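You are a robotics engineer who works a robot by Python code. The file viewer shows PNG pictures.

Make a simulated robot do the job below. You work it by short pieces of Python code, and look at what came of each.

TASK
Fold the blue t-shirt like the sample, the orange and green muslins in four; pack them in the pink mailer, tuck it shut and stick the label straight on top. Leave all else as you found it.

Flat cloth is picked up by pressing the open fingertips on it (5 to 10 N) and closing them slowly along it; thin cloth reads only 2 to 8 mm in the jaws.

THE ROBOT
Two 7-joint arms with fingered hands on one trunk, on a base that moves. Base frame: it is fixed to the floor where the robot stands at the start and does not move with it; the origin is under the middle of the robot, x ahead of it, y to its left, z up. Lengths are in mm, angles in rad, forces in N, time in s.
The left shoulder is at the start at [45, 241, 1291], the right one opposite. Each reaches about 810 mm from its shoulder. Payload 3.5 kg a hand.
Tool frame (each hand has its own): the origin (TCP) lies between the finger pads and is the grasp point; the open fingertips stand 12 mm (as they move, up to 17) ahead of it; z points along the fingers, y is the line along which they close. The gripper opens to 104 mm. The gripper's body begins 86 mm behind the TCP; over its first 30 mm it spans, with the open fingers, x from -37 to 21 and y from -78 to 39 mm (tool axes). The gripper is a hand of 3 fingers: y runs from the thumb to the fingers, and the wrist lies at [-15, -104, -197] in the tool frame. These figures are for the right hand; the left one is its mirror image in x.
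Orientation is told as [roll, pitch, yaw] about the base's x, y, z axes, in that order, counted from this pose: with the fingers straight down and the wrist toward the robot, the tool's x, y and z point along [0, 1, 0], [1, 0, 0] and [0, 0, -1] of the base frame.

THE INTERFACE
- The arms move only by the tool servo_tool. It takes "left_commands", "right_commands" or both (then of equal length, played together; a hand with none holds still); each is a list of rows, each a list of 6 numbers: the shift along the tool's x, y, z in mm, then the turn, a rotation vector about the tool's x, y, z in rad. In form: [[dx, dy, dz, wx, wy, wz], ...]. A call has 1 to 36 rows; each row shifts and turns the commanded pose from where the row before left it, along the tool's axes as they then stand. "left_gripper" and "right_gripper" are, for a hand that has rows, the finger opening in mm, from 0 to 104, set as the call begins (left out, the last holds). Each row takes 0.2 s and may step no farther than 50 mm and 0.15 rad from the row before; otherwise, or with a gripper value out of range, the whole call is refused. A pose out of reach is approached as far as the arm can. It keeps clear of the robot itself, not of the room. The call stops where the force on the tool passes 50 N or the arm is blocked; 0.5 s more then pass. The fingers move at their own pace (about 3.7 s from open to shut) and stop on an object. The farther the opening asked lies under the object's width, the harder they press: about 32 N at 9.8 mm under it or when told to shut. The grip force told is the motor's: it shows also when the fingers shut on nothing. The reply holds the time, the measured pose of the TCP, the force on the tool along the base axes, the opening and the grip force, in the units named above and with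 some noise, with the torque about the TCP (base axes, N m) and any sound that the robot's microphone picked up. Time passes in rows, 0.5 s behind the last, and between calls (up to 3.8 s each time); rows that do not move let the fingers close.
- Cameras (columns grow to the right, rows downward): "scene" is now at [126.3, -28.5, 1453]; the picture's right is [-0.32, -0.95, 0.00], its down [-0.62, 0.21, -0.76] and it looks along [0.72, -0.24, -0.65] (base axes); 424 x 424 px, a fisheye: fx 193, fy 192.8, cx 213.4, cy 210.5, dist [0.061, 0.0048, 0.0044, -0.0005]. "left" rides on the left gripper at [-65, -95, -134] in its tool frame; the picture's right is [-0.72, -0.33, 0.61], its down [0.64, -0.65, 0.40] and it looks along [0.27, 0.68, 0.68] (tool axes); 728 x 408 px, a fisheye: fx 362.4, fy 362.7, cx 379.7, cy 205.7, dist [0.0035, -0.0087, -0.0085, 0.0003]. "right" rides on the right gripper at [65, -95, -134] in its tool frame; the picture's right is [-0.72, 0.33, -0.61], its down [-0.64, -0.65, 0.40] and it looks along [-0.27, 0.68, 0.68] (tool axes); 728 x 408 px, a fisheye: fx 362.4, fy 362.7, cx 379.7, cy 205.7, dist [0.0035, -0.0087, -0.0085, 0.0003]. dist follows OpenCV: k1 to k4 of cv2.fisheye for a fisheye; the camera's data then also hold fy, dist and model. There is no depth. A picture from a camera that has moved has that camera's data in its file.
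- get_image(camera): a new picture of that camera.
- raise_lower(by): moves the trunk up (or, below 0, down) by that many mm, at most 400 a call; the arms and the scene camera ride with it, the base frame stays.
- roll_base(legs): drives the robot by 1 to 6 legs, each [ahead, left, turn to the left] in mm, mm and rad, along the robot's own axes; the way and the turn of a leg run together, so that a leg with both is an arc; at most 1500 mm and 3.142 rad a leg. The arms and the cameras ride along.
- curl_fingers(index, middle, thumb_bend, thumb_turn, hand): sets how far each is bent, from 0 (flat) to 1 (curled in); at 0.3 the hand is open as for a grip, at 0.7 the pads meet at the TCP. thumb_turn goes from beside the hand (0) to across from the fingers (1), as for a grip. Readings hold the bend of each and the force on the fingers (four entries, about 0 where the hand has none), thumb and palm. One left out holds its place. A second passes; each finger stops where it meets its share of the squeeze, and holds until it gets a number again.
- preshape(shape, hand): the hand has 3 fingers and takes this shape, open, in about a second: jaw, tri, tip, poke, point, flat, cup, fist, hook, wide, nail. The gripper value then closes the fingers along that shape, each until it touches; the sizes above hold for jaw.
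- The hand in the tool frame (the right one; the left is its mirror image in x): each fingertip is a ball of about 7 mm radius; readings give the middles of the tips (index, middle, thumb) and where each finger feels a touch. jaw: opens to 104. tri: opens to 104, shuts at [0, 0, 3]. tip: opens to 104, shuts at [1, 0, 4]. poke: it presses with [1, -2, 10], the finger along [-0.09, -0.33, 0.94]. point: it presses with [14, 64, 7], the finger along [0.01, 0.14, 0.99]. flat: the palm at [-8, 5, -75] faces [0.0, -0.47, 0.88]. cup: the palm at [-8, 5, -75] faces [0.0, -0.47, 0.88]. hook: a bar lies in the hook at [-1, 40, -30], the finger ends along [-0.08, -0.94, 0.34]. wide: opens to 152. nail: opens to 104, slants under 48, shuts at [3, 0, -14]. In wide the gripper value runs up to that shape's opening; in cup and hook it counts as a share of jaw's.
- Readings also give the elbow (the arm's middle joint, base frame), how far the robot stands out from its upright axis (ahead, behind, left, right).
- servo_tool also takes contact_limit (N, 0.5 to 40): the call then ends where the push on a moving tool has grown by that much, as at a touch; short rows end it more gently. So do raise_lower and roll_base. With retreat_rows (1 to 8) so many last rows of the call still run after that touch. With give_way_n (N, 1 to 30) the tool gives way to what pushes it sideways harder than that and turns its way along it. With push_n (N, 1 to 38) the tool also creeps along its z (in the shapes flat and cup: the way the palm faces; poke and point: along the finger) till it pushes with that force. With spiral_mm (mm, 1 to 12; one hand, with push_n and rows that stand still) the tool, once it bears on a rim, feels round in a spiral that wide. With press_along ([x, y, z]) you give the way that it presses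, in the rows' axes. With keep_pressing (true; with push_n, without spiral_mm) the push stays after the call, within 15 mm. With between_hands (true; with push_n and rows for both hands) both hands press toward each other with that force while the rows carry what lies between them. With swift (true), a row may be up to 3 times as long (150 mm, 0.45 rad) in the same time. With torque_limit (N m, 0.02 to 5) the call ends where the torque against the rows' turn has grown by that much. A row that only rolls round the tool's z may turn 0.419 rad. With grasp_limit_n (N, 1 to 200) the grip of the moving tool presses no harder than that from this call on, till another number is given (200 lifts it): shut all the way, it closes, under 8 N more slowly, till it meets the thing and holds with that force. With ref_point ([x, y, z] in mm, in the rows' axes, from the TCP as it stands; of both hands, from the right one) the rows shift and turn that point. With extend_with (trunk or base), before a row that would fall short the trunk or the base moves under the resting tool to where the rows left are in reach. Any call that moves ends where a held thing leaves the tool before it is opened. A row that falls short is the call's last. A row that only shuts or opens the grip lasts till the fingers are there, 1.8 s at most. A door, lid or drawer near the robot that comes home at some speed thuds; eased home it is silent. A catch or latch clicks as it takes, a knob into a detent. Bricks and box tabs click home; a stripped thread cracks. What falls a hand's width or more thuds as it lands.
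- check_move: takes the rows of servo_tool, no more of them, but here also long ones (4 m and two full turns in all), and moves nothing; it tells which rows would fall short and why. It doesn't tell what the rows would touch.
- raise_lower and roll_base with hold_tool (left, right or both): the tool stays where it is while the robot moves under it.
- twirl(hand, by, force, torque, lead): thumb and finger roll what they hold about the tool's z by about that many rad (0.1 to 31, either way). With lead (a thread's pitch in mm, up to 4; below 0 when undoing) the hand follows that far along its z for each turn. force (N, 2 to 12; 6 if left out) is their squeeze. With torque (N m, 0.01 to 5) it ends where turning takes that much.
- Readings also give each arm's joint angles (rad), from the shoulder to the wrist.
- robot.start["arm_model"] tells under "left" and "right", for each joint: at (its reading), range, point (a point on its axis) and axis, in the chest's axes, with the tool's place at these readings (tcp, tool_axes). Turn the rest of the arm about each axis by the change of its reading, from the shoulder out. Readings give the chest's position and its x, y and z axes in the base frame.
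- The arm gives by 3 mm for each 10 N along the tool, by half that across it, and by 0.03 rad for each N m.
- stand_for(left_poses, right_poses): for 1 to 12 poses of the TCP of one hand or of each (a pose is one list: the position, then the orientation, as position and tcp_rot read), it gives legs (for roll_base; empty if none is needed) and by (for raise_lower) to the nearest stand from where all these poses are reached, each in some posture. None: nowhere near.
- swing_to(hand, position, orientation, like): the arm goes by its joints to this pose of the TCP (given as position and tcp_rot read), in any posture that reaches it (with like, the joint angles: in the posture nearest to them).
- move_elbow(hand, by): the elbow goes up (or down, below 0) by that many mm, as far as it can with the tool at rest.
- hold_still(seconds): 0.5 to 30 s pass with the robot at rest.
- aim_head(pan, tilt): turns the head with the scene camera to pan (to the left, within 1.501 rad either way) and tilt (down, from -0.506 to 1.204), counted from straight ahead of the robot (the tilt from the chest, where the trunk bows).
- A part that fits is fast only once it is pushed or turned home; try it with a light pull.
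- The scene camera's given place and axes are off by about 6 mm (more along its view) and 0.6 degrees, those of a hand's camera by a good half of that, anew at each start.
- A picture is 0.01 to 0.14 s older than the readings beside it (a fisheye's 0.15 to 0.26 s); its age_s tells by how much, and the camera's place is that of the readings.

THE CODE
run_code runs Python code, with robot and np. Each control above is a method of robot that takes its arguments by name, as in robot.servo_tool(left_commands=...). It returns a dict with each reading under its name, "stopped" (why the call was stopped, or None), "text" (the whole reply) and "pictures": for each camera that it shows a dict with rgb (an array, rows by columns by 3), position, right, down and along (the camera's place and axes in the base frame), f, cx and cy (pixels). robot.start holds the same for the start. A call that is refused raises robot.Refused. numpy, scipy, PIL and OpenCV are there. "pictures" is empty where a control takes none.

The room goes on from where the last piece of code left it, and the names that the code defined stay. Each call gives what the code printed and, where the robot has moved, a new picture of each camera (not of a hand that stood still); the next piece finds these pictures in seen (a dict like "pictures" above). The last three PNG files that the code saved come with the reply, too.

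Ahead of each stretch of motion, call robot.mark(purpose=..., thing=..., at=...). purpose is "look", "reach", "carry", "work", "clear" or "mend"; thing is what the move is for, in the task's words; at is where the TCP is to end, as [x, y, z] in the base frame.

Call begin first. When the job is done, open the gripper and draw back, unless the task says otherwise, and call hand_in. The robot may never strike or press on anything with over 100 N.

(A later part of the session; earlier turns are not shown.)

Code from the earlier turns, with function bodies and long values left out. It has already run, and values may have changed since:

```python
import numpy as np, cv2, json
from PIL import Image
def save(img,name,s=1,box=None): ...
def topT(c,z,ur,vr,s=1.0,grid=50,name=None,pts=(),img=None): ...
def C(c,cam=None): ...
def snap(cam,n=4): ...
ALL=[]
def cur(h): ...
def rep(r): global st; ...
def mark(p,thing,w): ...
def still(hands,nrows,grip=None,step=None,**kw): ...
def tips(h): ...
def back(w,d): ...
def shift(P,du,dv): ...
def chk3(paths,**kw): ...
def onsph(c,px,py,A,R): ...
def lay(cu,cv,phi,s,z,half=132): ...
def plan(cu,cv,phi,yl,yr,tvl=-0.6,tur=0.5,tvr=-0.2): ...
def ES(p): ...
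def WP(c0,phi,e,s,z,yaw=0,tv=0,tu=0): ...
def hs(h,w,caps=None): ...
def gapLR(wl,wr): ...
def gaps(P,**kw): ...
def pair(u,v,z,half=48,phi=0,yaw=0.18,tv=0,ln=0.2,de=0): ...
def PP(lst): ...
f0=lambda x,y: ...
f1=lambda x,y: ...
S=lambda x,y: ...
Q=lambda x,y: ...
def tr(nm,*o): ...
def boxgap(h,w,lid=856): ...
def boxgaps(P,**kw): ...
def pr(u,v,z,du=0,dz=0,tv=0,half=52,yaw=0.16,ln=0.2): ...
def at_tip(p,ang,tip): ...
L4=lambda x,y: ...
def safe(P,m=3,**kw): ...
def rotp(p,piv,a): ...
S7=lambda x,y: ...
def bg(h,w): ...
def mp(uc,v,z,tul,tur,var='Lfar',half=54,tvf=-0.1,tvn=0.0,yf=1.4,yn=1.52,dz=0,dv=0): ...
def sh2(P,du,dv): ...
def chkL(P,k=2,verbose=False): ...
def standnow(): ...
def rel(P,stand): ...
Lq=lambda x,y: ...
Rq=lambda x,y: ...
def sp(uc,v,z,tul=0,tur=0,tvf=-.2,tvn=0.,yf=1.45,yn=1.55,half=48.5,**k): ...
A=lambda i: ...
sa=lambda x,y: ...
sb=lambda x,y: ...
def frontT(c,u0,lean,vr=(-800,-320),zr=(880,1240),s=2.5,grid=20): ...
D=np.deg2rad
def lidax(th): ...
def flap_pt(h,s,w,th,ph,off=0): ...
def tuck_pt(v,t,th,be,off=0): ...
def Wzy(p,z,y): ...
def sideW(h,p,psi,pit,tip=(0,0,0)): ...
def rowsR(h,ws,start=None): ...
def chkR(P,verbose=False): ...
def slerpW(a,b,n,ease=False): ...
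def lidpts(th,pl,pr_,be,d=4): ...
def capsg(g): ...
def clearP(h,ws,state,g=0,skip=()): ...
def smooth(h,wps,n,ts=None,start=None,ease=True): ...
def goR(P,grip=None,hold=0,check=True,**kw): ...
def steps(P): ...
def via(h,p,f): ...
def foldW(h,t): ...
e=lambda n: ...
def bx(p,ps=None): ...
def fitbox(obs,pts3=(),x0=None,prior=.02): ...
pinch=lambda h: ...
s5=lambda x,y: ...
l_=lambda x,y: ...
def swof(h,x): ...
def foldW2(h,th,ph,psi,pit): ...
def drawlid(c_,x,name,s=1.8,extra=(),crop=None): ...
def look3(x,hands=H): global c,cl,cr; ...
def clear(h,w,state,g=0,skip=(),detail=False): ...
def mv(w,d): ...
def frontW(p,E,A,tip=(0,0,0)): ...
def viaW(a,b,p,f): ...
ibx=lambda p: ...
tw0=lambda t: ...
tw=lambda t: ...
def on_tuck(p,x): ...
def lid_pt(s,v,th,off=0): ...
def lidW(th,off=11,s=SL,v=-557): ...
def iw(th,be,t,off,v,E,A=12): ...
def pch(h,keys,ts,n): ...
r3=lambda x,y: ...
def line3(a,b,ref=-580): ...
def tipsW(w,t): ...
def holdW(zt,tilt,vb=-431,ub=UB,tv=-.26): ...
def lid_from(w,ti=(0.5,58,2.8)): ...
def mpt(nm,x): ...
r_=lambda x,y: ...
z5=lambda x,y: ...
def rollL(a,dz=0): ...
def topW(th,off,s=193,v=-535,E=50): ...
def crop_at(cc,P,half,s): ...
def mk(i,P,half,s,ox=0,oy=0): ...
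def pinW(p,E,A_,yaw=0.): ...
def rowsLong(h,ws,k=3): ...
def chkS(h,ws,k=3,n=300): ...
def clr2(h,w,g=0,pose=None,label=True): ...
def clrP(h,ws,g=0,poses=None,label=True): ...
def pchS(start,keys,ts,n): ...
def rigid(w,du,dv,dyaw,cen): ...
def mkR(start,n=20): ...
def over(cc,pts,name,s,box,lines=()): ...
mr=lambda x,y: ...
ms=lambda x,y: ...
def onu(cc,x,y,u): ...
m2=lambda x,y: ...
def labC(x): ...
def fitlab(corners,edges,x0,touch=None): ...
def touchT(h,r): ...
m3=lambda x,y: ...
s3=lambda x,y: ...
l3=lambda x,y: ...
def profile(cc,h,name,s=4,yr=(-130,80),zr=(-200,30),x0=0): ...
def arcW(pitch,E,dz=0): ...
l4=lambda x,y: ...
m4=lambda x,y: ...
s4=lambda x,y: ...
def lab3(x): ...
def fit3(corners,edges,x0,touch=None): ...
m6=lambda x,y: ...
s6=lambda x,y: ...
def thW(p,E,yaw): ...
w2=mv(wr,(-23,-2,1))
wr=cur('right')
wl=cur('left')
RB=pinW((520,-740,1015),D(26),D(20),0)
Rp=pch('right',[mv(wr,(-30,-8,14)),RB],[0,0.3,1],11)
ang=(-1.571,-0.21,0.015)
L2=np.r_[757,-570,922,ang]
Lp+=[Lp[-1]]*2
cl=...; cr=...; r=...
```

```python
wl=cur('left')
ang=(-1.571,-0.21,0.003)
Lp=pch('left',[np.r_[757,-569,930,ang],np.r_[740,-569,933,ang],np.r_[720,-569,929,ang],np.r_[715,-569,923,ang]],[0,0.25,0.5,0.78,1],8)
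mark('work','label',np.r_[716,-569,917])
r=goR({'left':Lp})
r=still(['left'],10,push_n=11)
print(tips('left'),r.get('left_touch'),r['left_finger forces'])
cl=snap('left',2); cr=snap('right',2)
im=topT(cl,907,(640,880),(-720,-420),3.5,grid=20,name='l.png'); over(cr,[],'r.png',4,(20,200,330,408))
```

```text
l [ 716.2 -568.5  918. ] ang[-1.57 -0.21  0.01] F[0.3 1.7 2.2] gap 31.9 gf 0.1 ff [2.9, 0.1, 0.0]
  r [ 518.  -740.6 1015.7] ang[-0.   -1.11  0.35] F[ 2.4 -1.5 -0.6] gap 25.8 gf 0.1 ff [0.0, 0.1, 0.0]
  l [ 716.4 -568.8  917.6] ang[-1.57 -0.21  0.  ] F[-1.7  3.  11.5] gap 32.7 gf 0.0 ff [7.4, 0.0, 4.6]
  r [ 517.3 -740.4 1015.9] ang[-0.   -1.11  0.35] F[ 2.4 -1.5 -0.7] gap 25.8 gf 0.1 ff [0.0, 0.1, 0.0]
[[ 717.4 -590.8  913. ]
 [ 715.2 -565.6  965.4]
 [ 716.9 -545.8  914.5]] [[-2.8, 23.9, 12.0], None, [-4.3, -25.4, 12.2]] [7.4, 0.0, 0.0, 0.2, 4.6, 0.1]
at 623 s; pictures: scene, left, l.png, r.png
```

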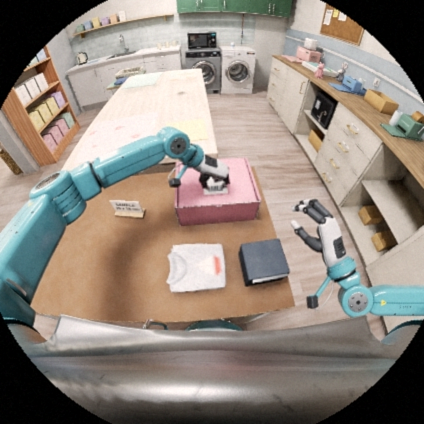

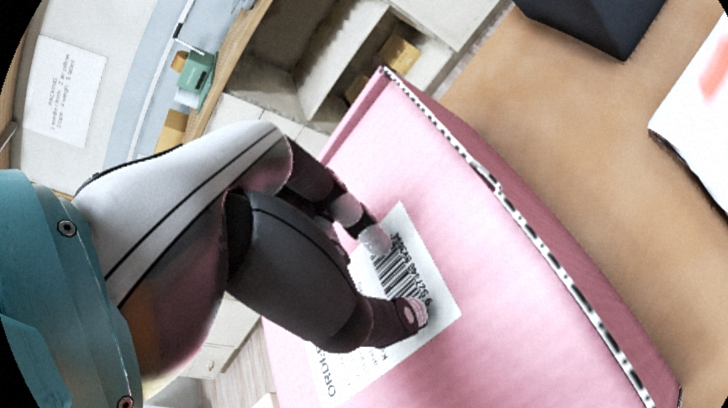

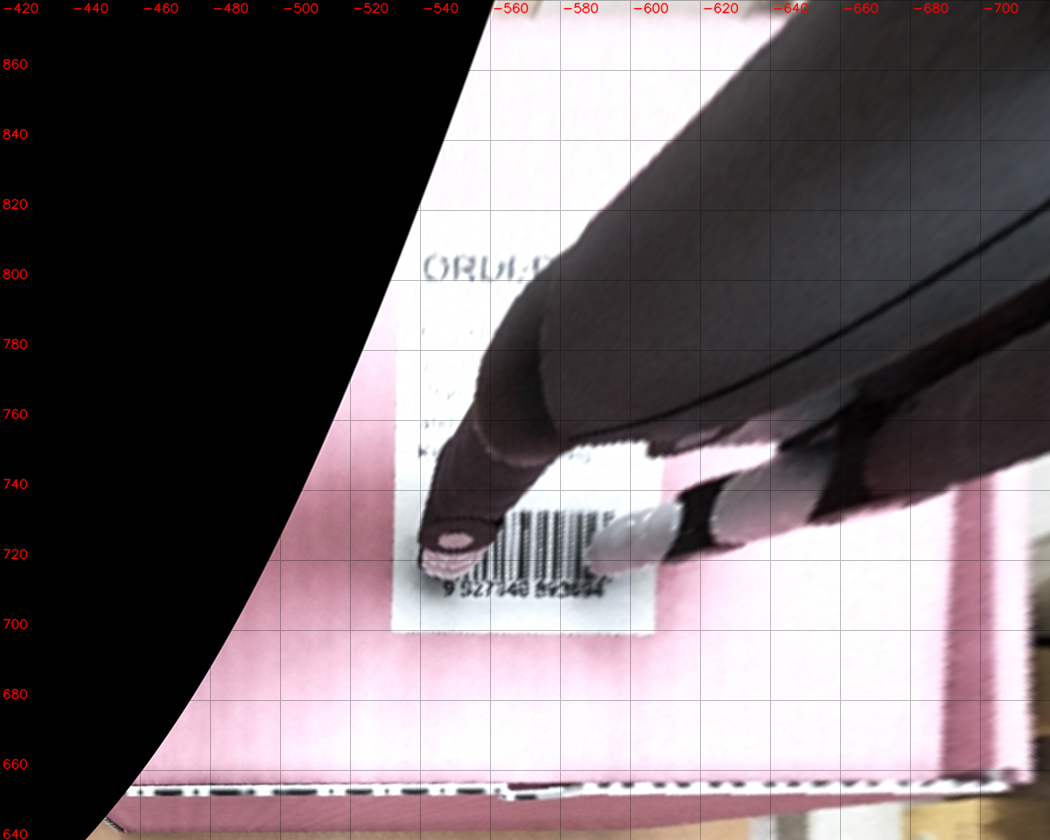

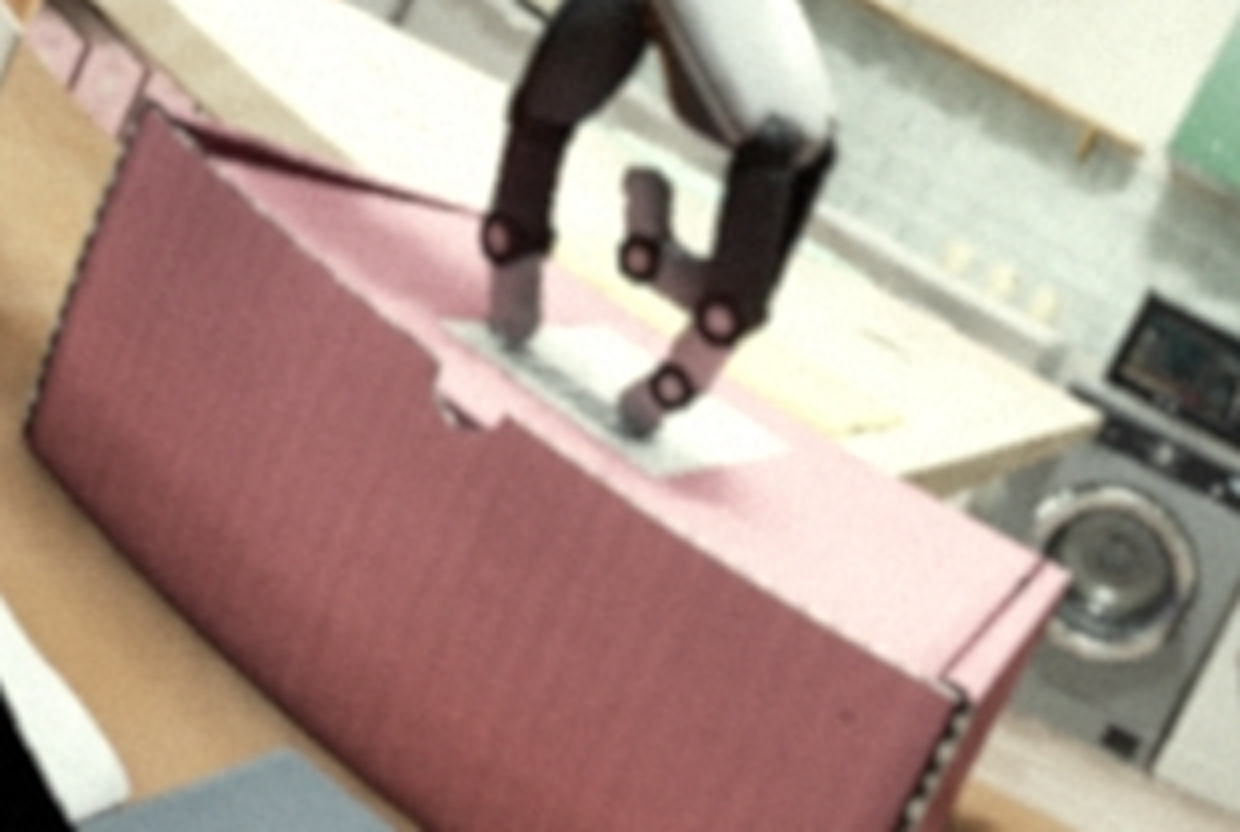

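```python
clA=cl; crA=cr
wl=cur('left')
mark('work','label',mv(wl,(88,0,4)))
r=goR({'left':[mv(wl,(0,0,1.0)),mv(wl,(4,0,1.2)),mv(wl,(10,0,1.4)),mv(wl,(16,0,1.7))]},push_n=7)
print(tips('left'),r['left_finger forces'])
cl=snap('left',2); cr=snap('right',2)
im=topT(cl,907,(640,880),(-720,-420),3.5,grid=20,name='l.png'); over(cr,[],'r.png',4,(20,200,330,408))
```

```text
l [ 730.8 -569.3  919.2] ang[-1.57 -0.21  0.  ] F[-2.3 -0.5  3.7] gap 29.6 gf 0.1 ff [5.0, 0.0, 0.1]
  r [ 517.6 -740.6 1015.9] ang[-0.   -1.11  0.35] F[ 2.3 -1.5 -0.8] gap 25.8 gf 0.0 ff [0.1, 0.1, 0.1]
[[ 732.2 -594.3  914.4]
 [ 729.7 -566.1  967. ]
 [ 731.6 -544.7  915.9]] [5.0, 0.0, 0.0, 0.0, 0.1, 0.1]
at 624 s; pictures: scene, left, l.png, r.png
```

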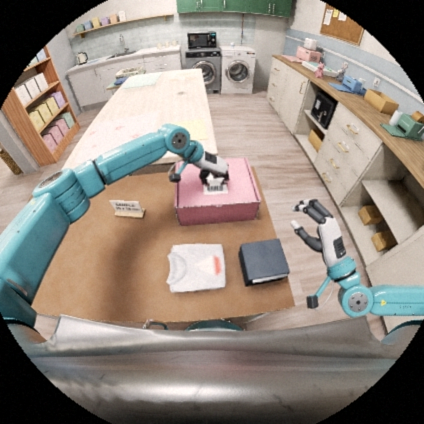

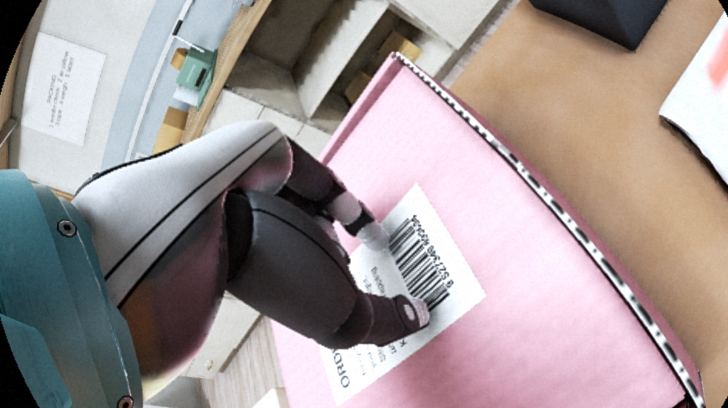

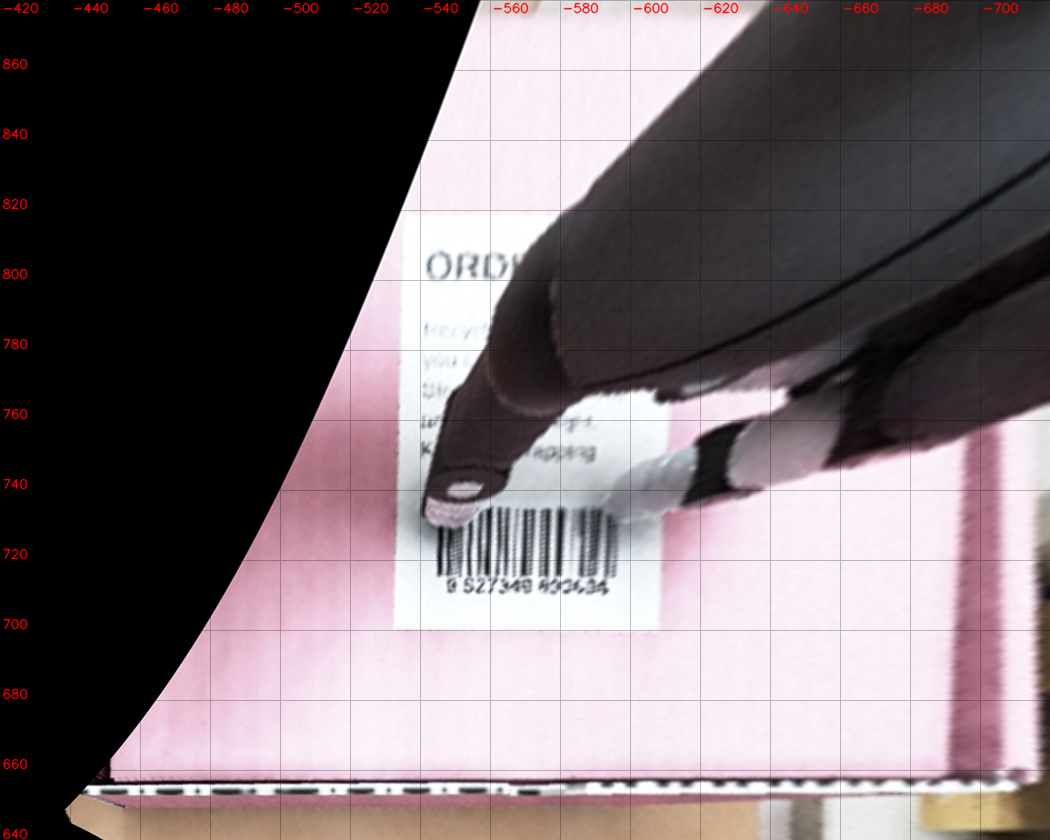

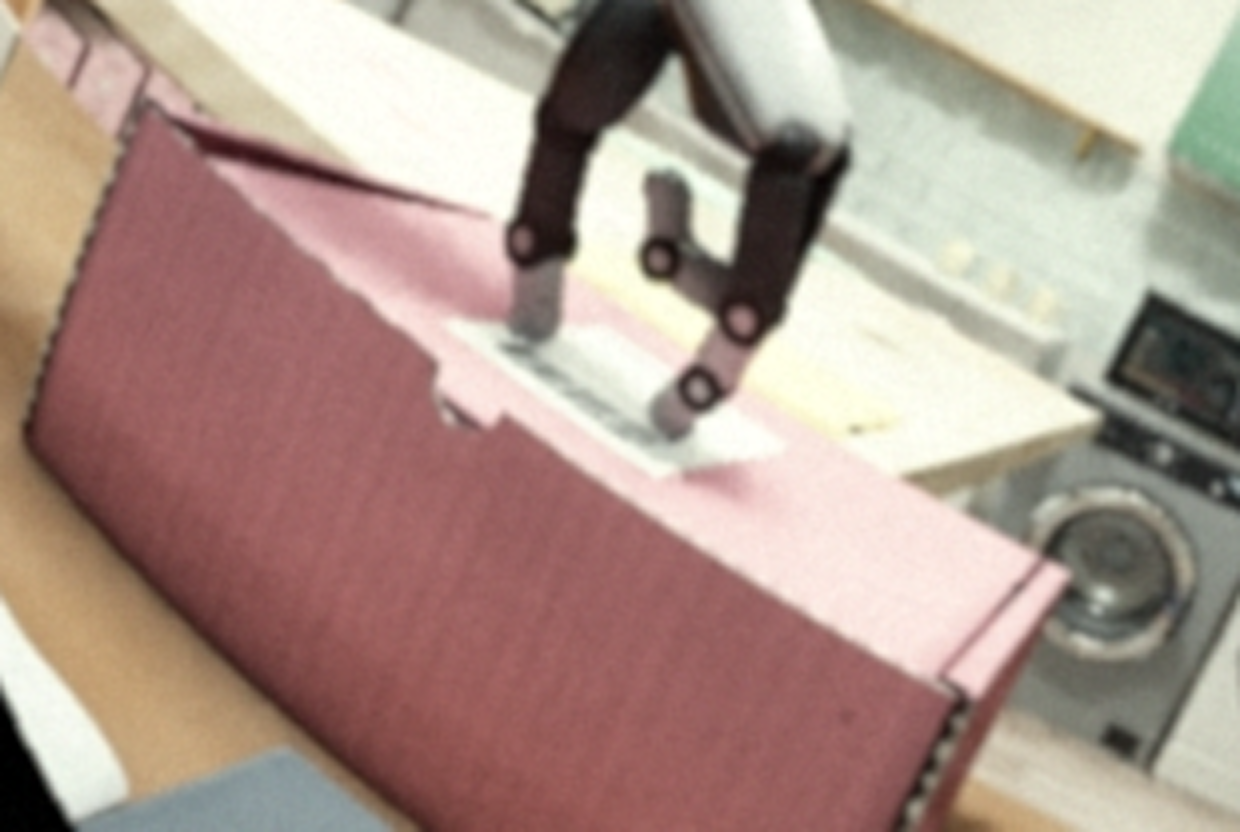

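```python
wl=cur('left')
end=np.r_[803,-569,wl[2]+2.6,wl[3],wl[4],-0.004]
mark('work','label',end)
r=goR({'left':[wl]+slerpW(wl,end,12)},hold=5,push_n=9)
print(tips('left'),r['left_finger forces'])
cl=snap('left',2); cr=snap('right',2)
im=topT(cl,909,(640,880),(-720,-420),3.5,grid=20,name='l.png'); over(cr,[],'r.png',4,(20,200,330,408))
```

```text
l [ 803.6 -569.6  921.4] ang[-1.57 -0.21 -0.  ] F[-2.5 -0.9  7.8] gap 30.4 gf 0.0 ff [6.1, 0.0, 2.3]
  r [ 517.4 -740.7 1015.8] ang[-0.   -1.11  0.35] F[ 2.3 -1.2 -0.7] gap 25.8 gf 0.1 ff [0.0, 0.0, 0.0]
[[ 803.7 -590.6  917.4]
 [ 801.8 -565.1  970.9]
 [ 804.3 -545.   917.9]] [6.1, 0.0, 0.0, 0.1, 2.3, 0.1]
at 628 s; pictures: scene, left, l.png, r.png
```

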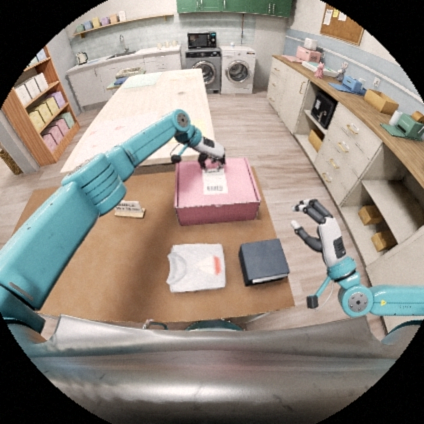

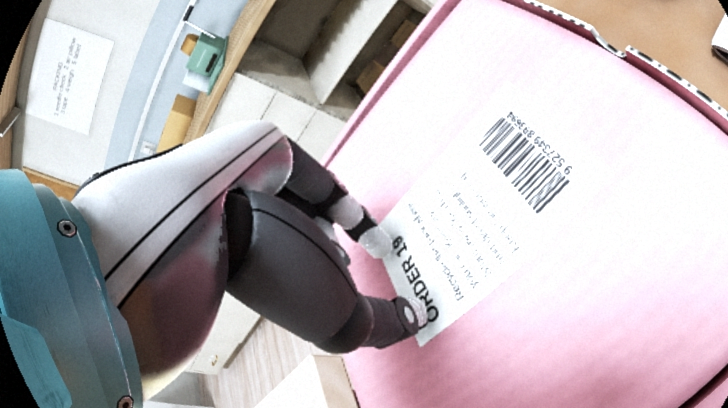

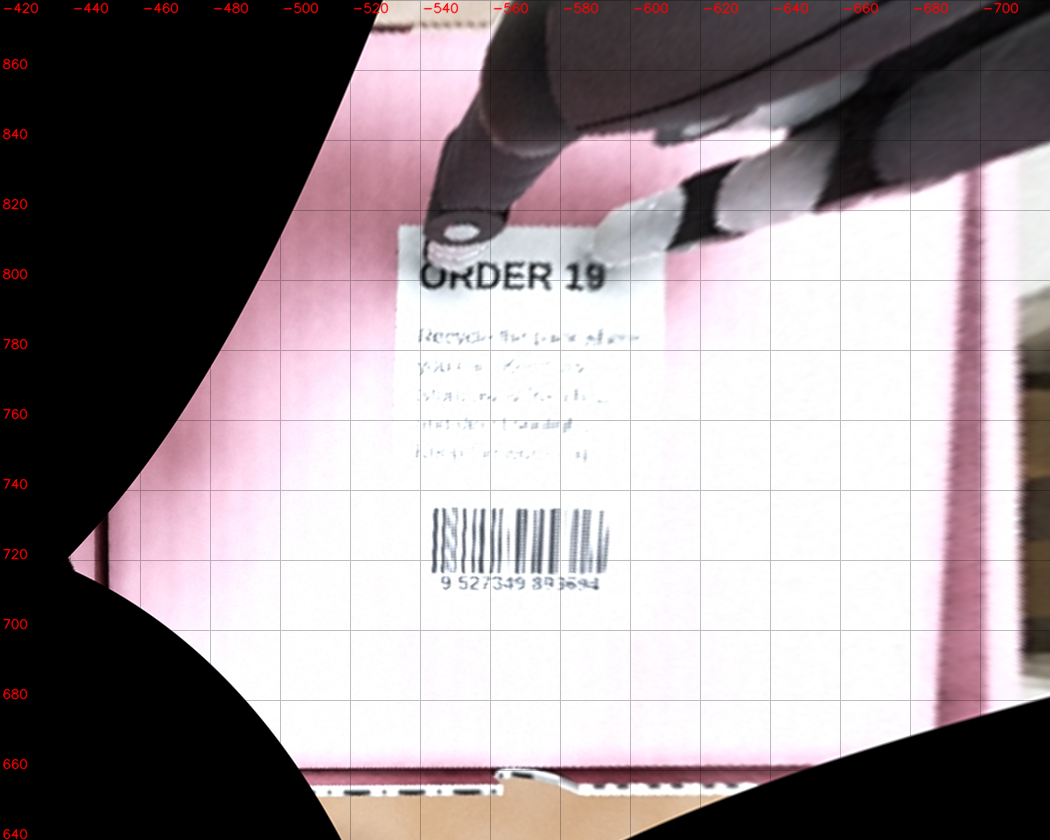

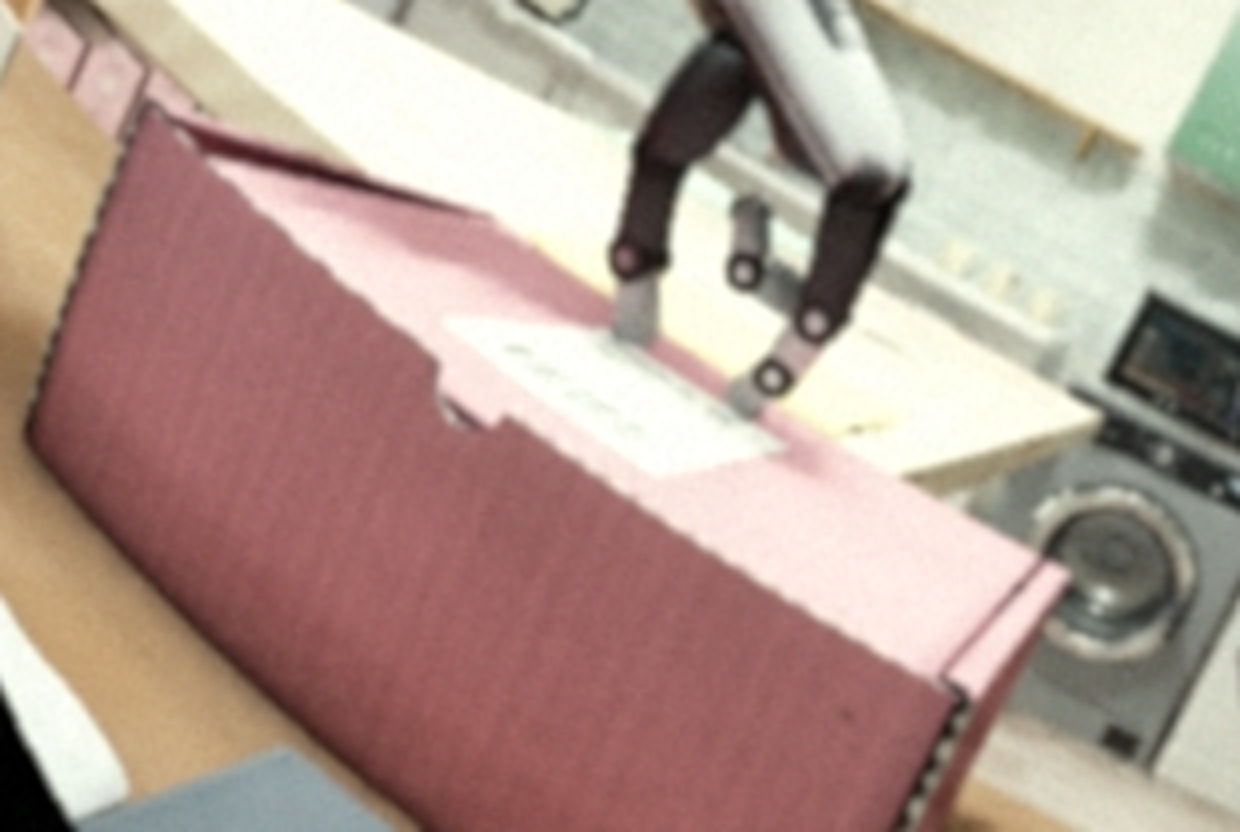

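```python
wl=cur('left'); wr=cur('right')
LE_=(630,-370,1030,-1.0,-0.4,0.0)
Lp=pch('left',[mv(wl,(-3,0,32)),(740,-500,1010,-1.4,-0.27,0),LE_],[0,0.22,0.6,1],15)
Rp=slerpW(wr,mv(wr,(-15,-15,0)),15,True)
print(chkR({'left':Lp,'right':Rp}),clrP('left',Lp[3:],90,label=False),clrP('right',Rp,104,label=False))
if chkR({'left':Lp,'right':Rp})=='ok':
    mark('clear','pink mailer',LE_)
    r=goR({'left':Lp,'right':Rp},grip={'left':104,'right':104},hold=1)
    c=snap('scene',6); cl=snap('left',3); cr=snap('right',3)
    topT(c,908,(630,890),(-730,-410),3.2,grid=20,name='s.png'); save(cl['rgb'],'l.png',1.6); over(cr,[],'r.png',4,(20,200,330,408))
```

```text
ok {'box': 38, 'printer': 253, 'table': 149, 'shirt': 196, 'sign': 153} {'box': 165, 'printer': 74, 'table': 148, 'shirt': 201, 'sign': 472}
  l [ 630.6 -368.3 1026.1] ang[-1.  -0.4  0. ] F[-0.3  0.6 -0.5] gap 93.5 gf 0.0 ff [0.0, 0.0, 0.1]
  r [ 503.6 -755.4 1015.6] ang[-0.   -1.11  0.35] F[ 2.4 -1.8 -0.8] gap 95.8 gf 0.1 ff [0.1, 0.0, 0.0]
at 634 s; pictures: scene, right, left, s.png, l.png, r.png
```

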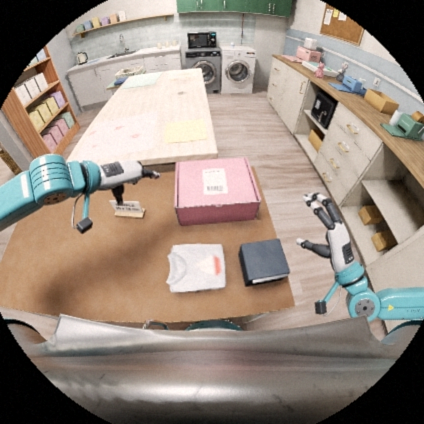

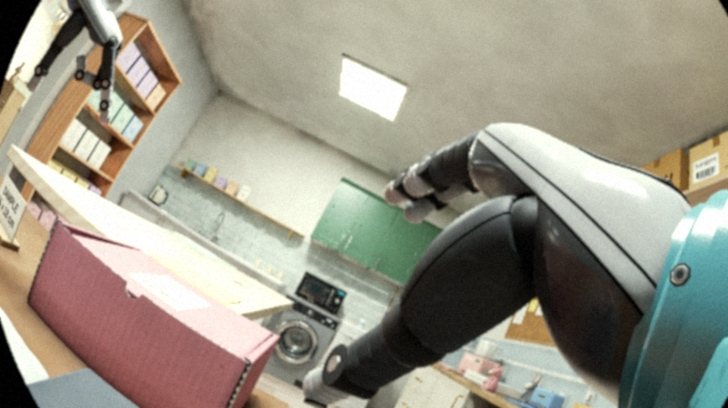

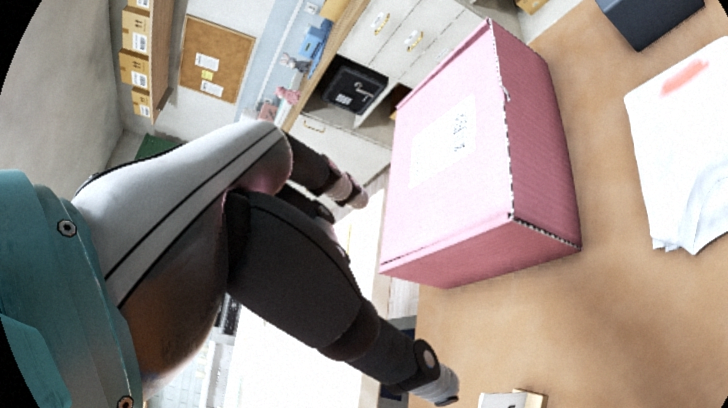

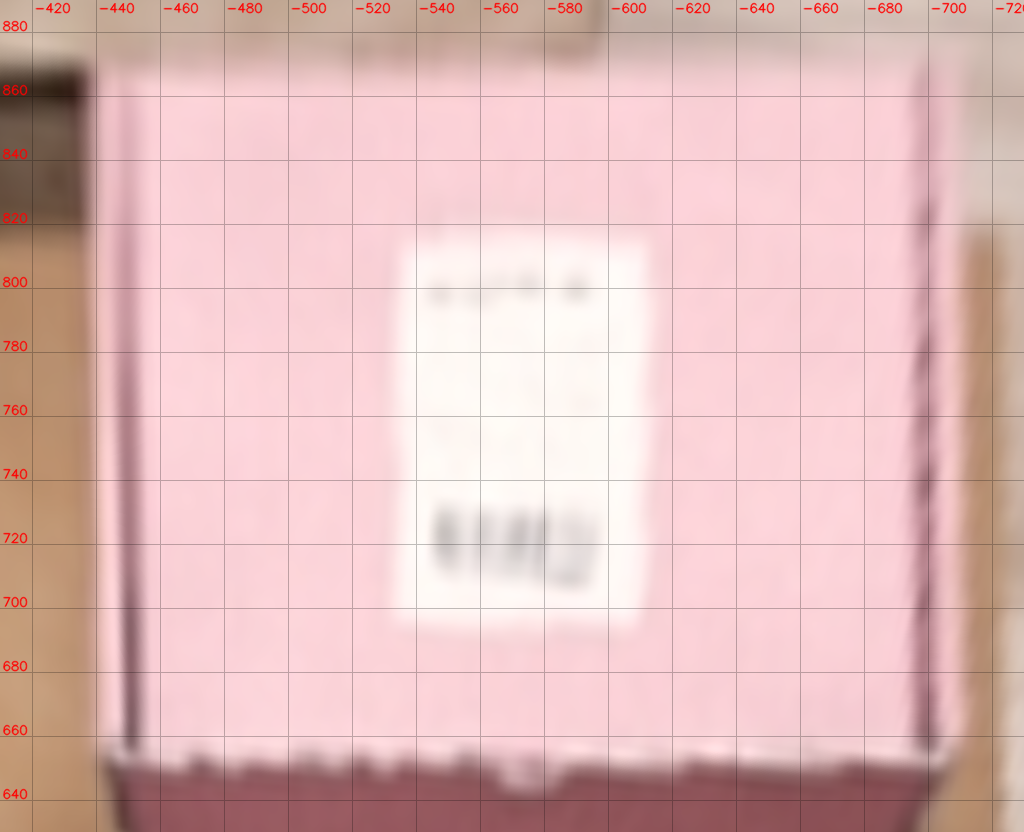

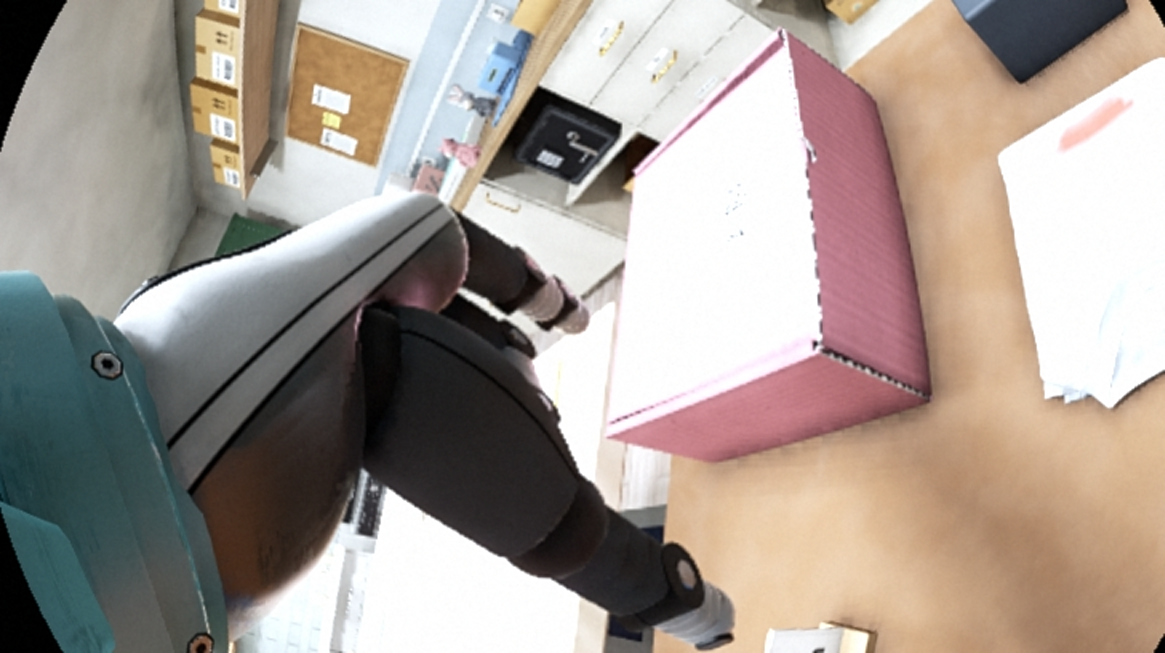

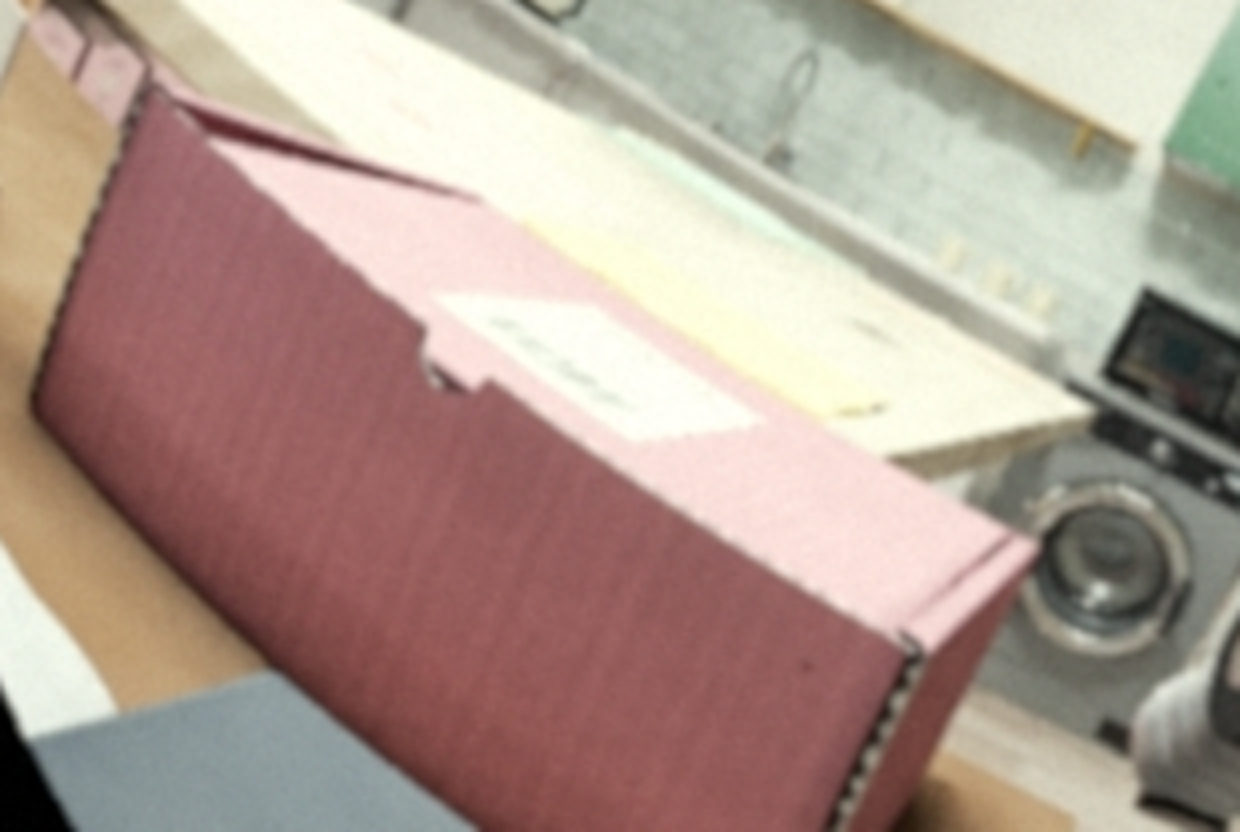

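```python
rep(robot.hold_still(seconds=4))
c=snap('scene',6); cr=snap('right',3)
a_=topT(C(ALL[192]),815,(330,960),(-790,-140),0.9,grid=100); b_=topT(c,815,(330,960),(-790,-140),0.9,grid=100)
Image.fromarray(np.hstack([a_,b_])).save('cmp.png'); over(cr,[],'r.png',4,(20,200,330,408)); save(c['rgb'],'s.png',2.4)
```

```text
l [ 630.9 -368.5 1026. ] ang[-1.01 -0.4   0.  ] F[-0.3  0.6 -0.3] gap 93.5 gf 0.1 ff [0.0, 0.1, 0.0]
  r [ 503.2 -755.6 1015.2] ang[-0.   -1.11  0.35] F[ 2.5 -1.8 -0.6] gap 95.8 gf 0.0 ff [0.0, 0.0, 0.0]
at 642 s; pictures: scene, cmp.png, r.png, s.png
```

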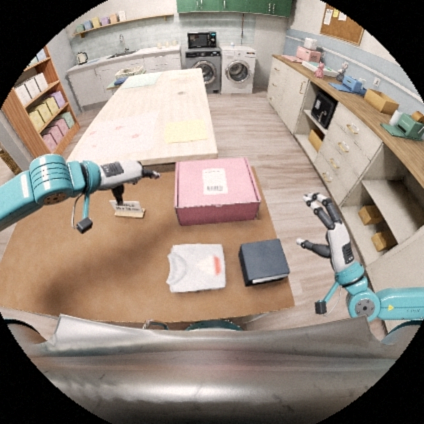

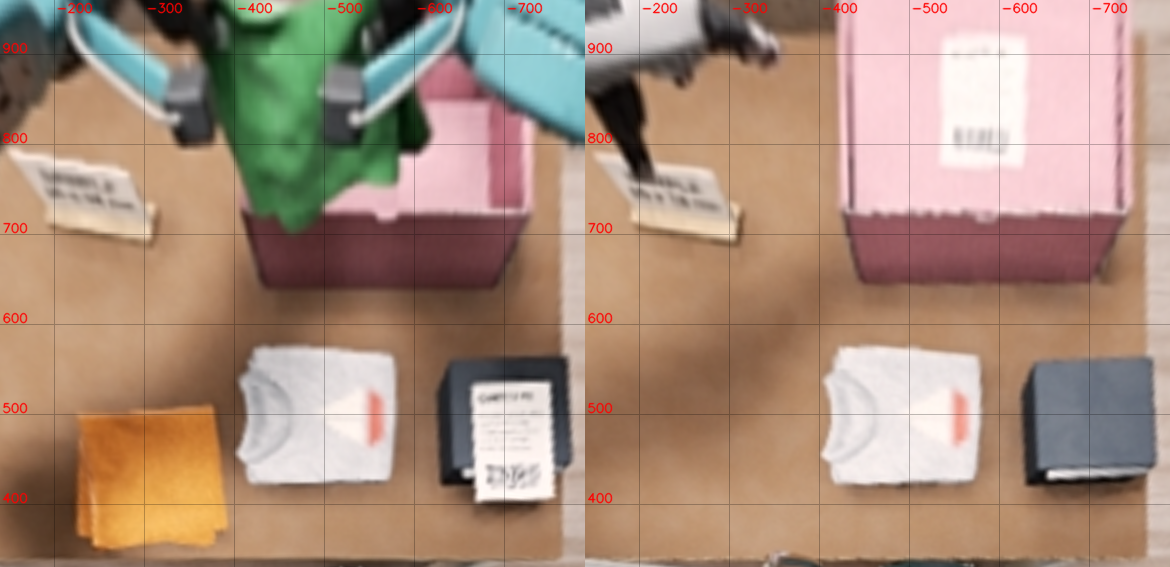

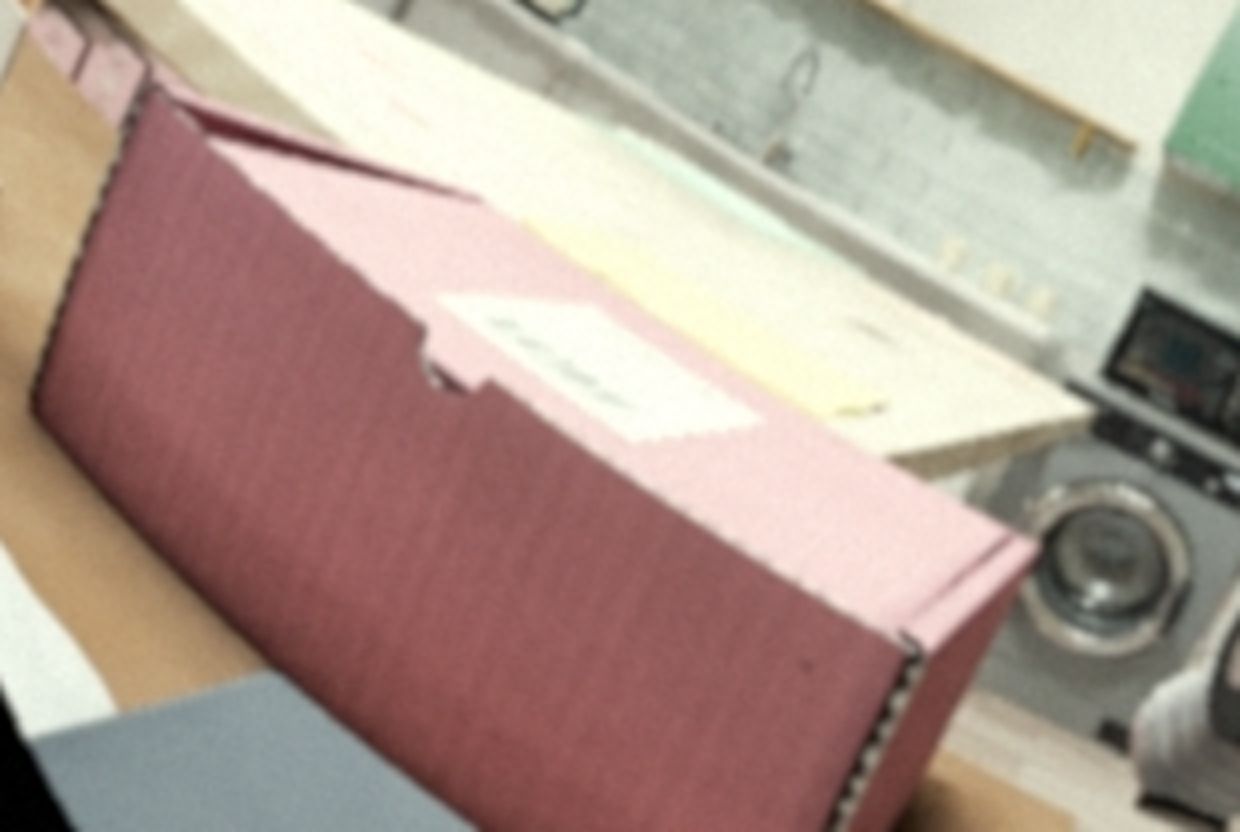

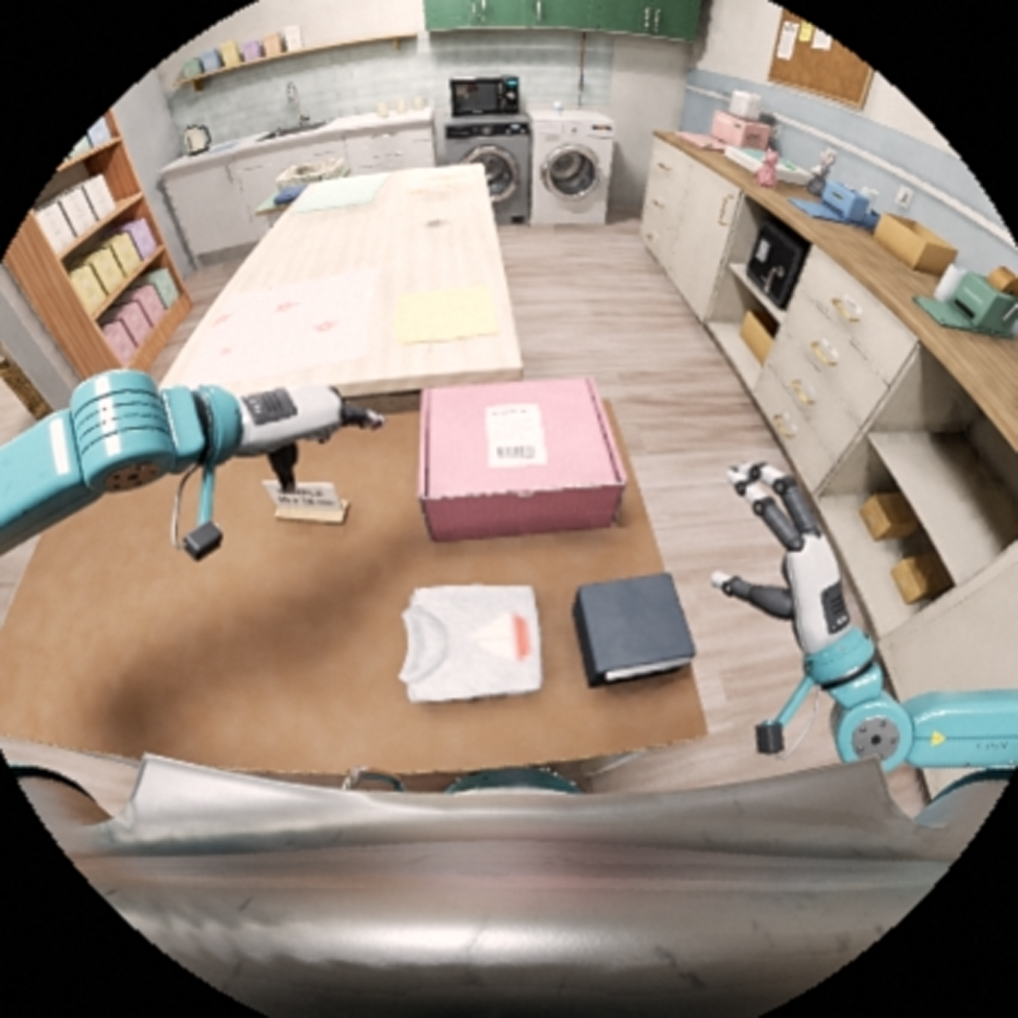

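Request:
hand_in()

```text
Handed in.
```

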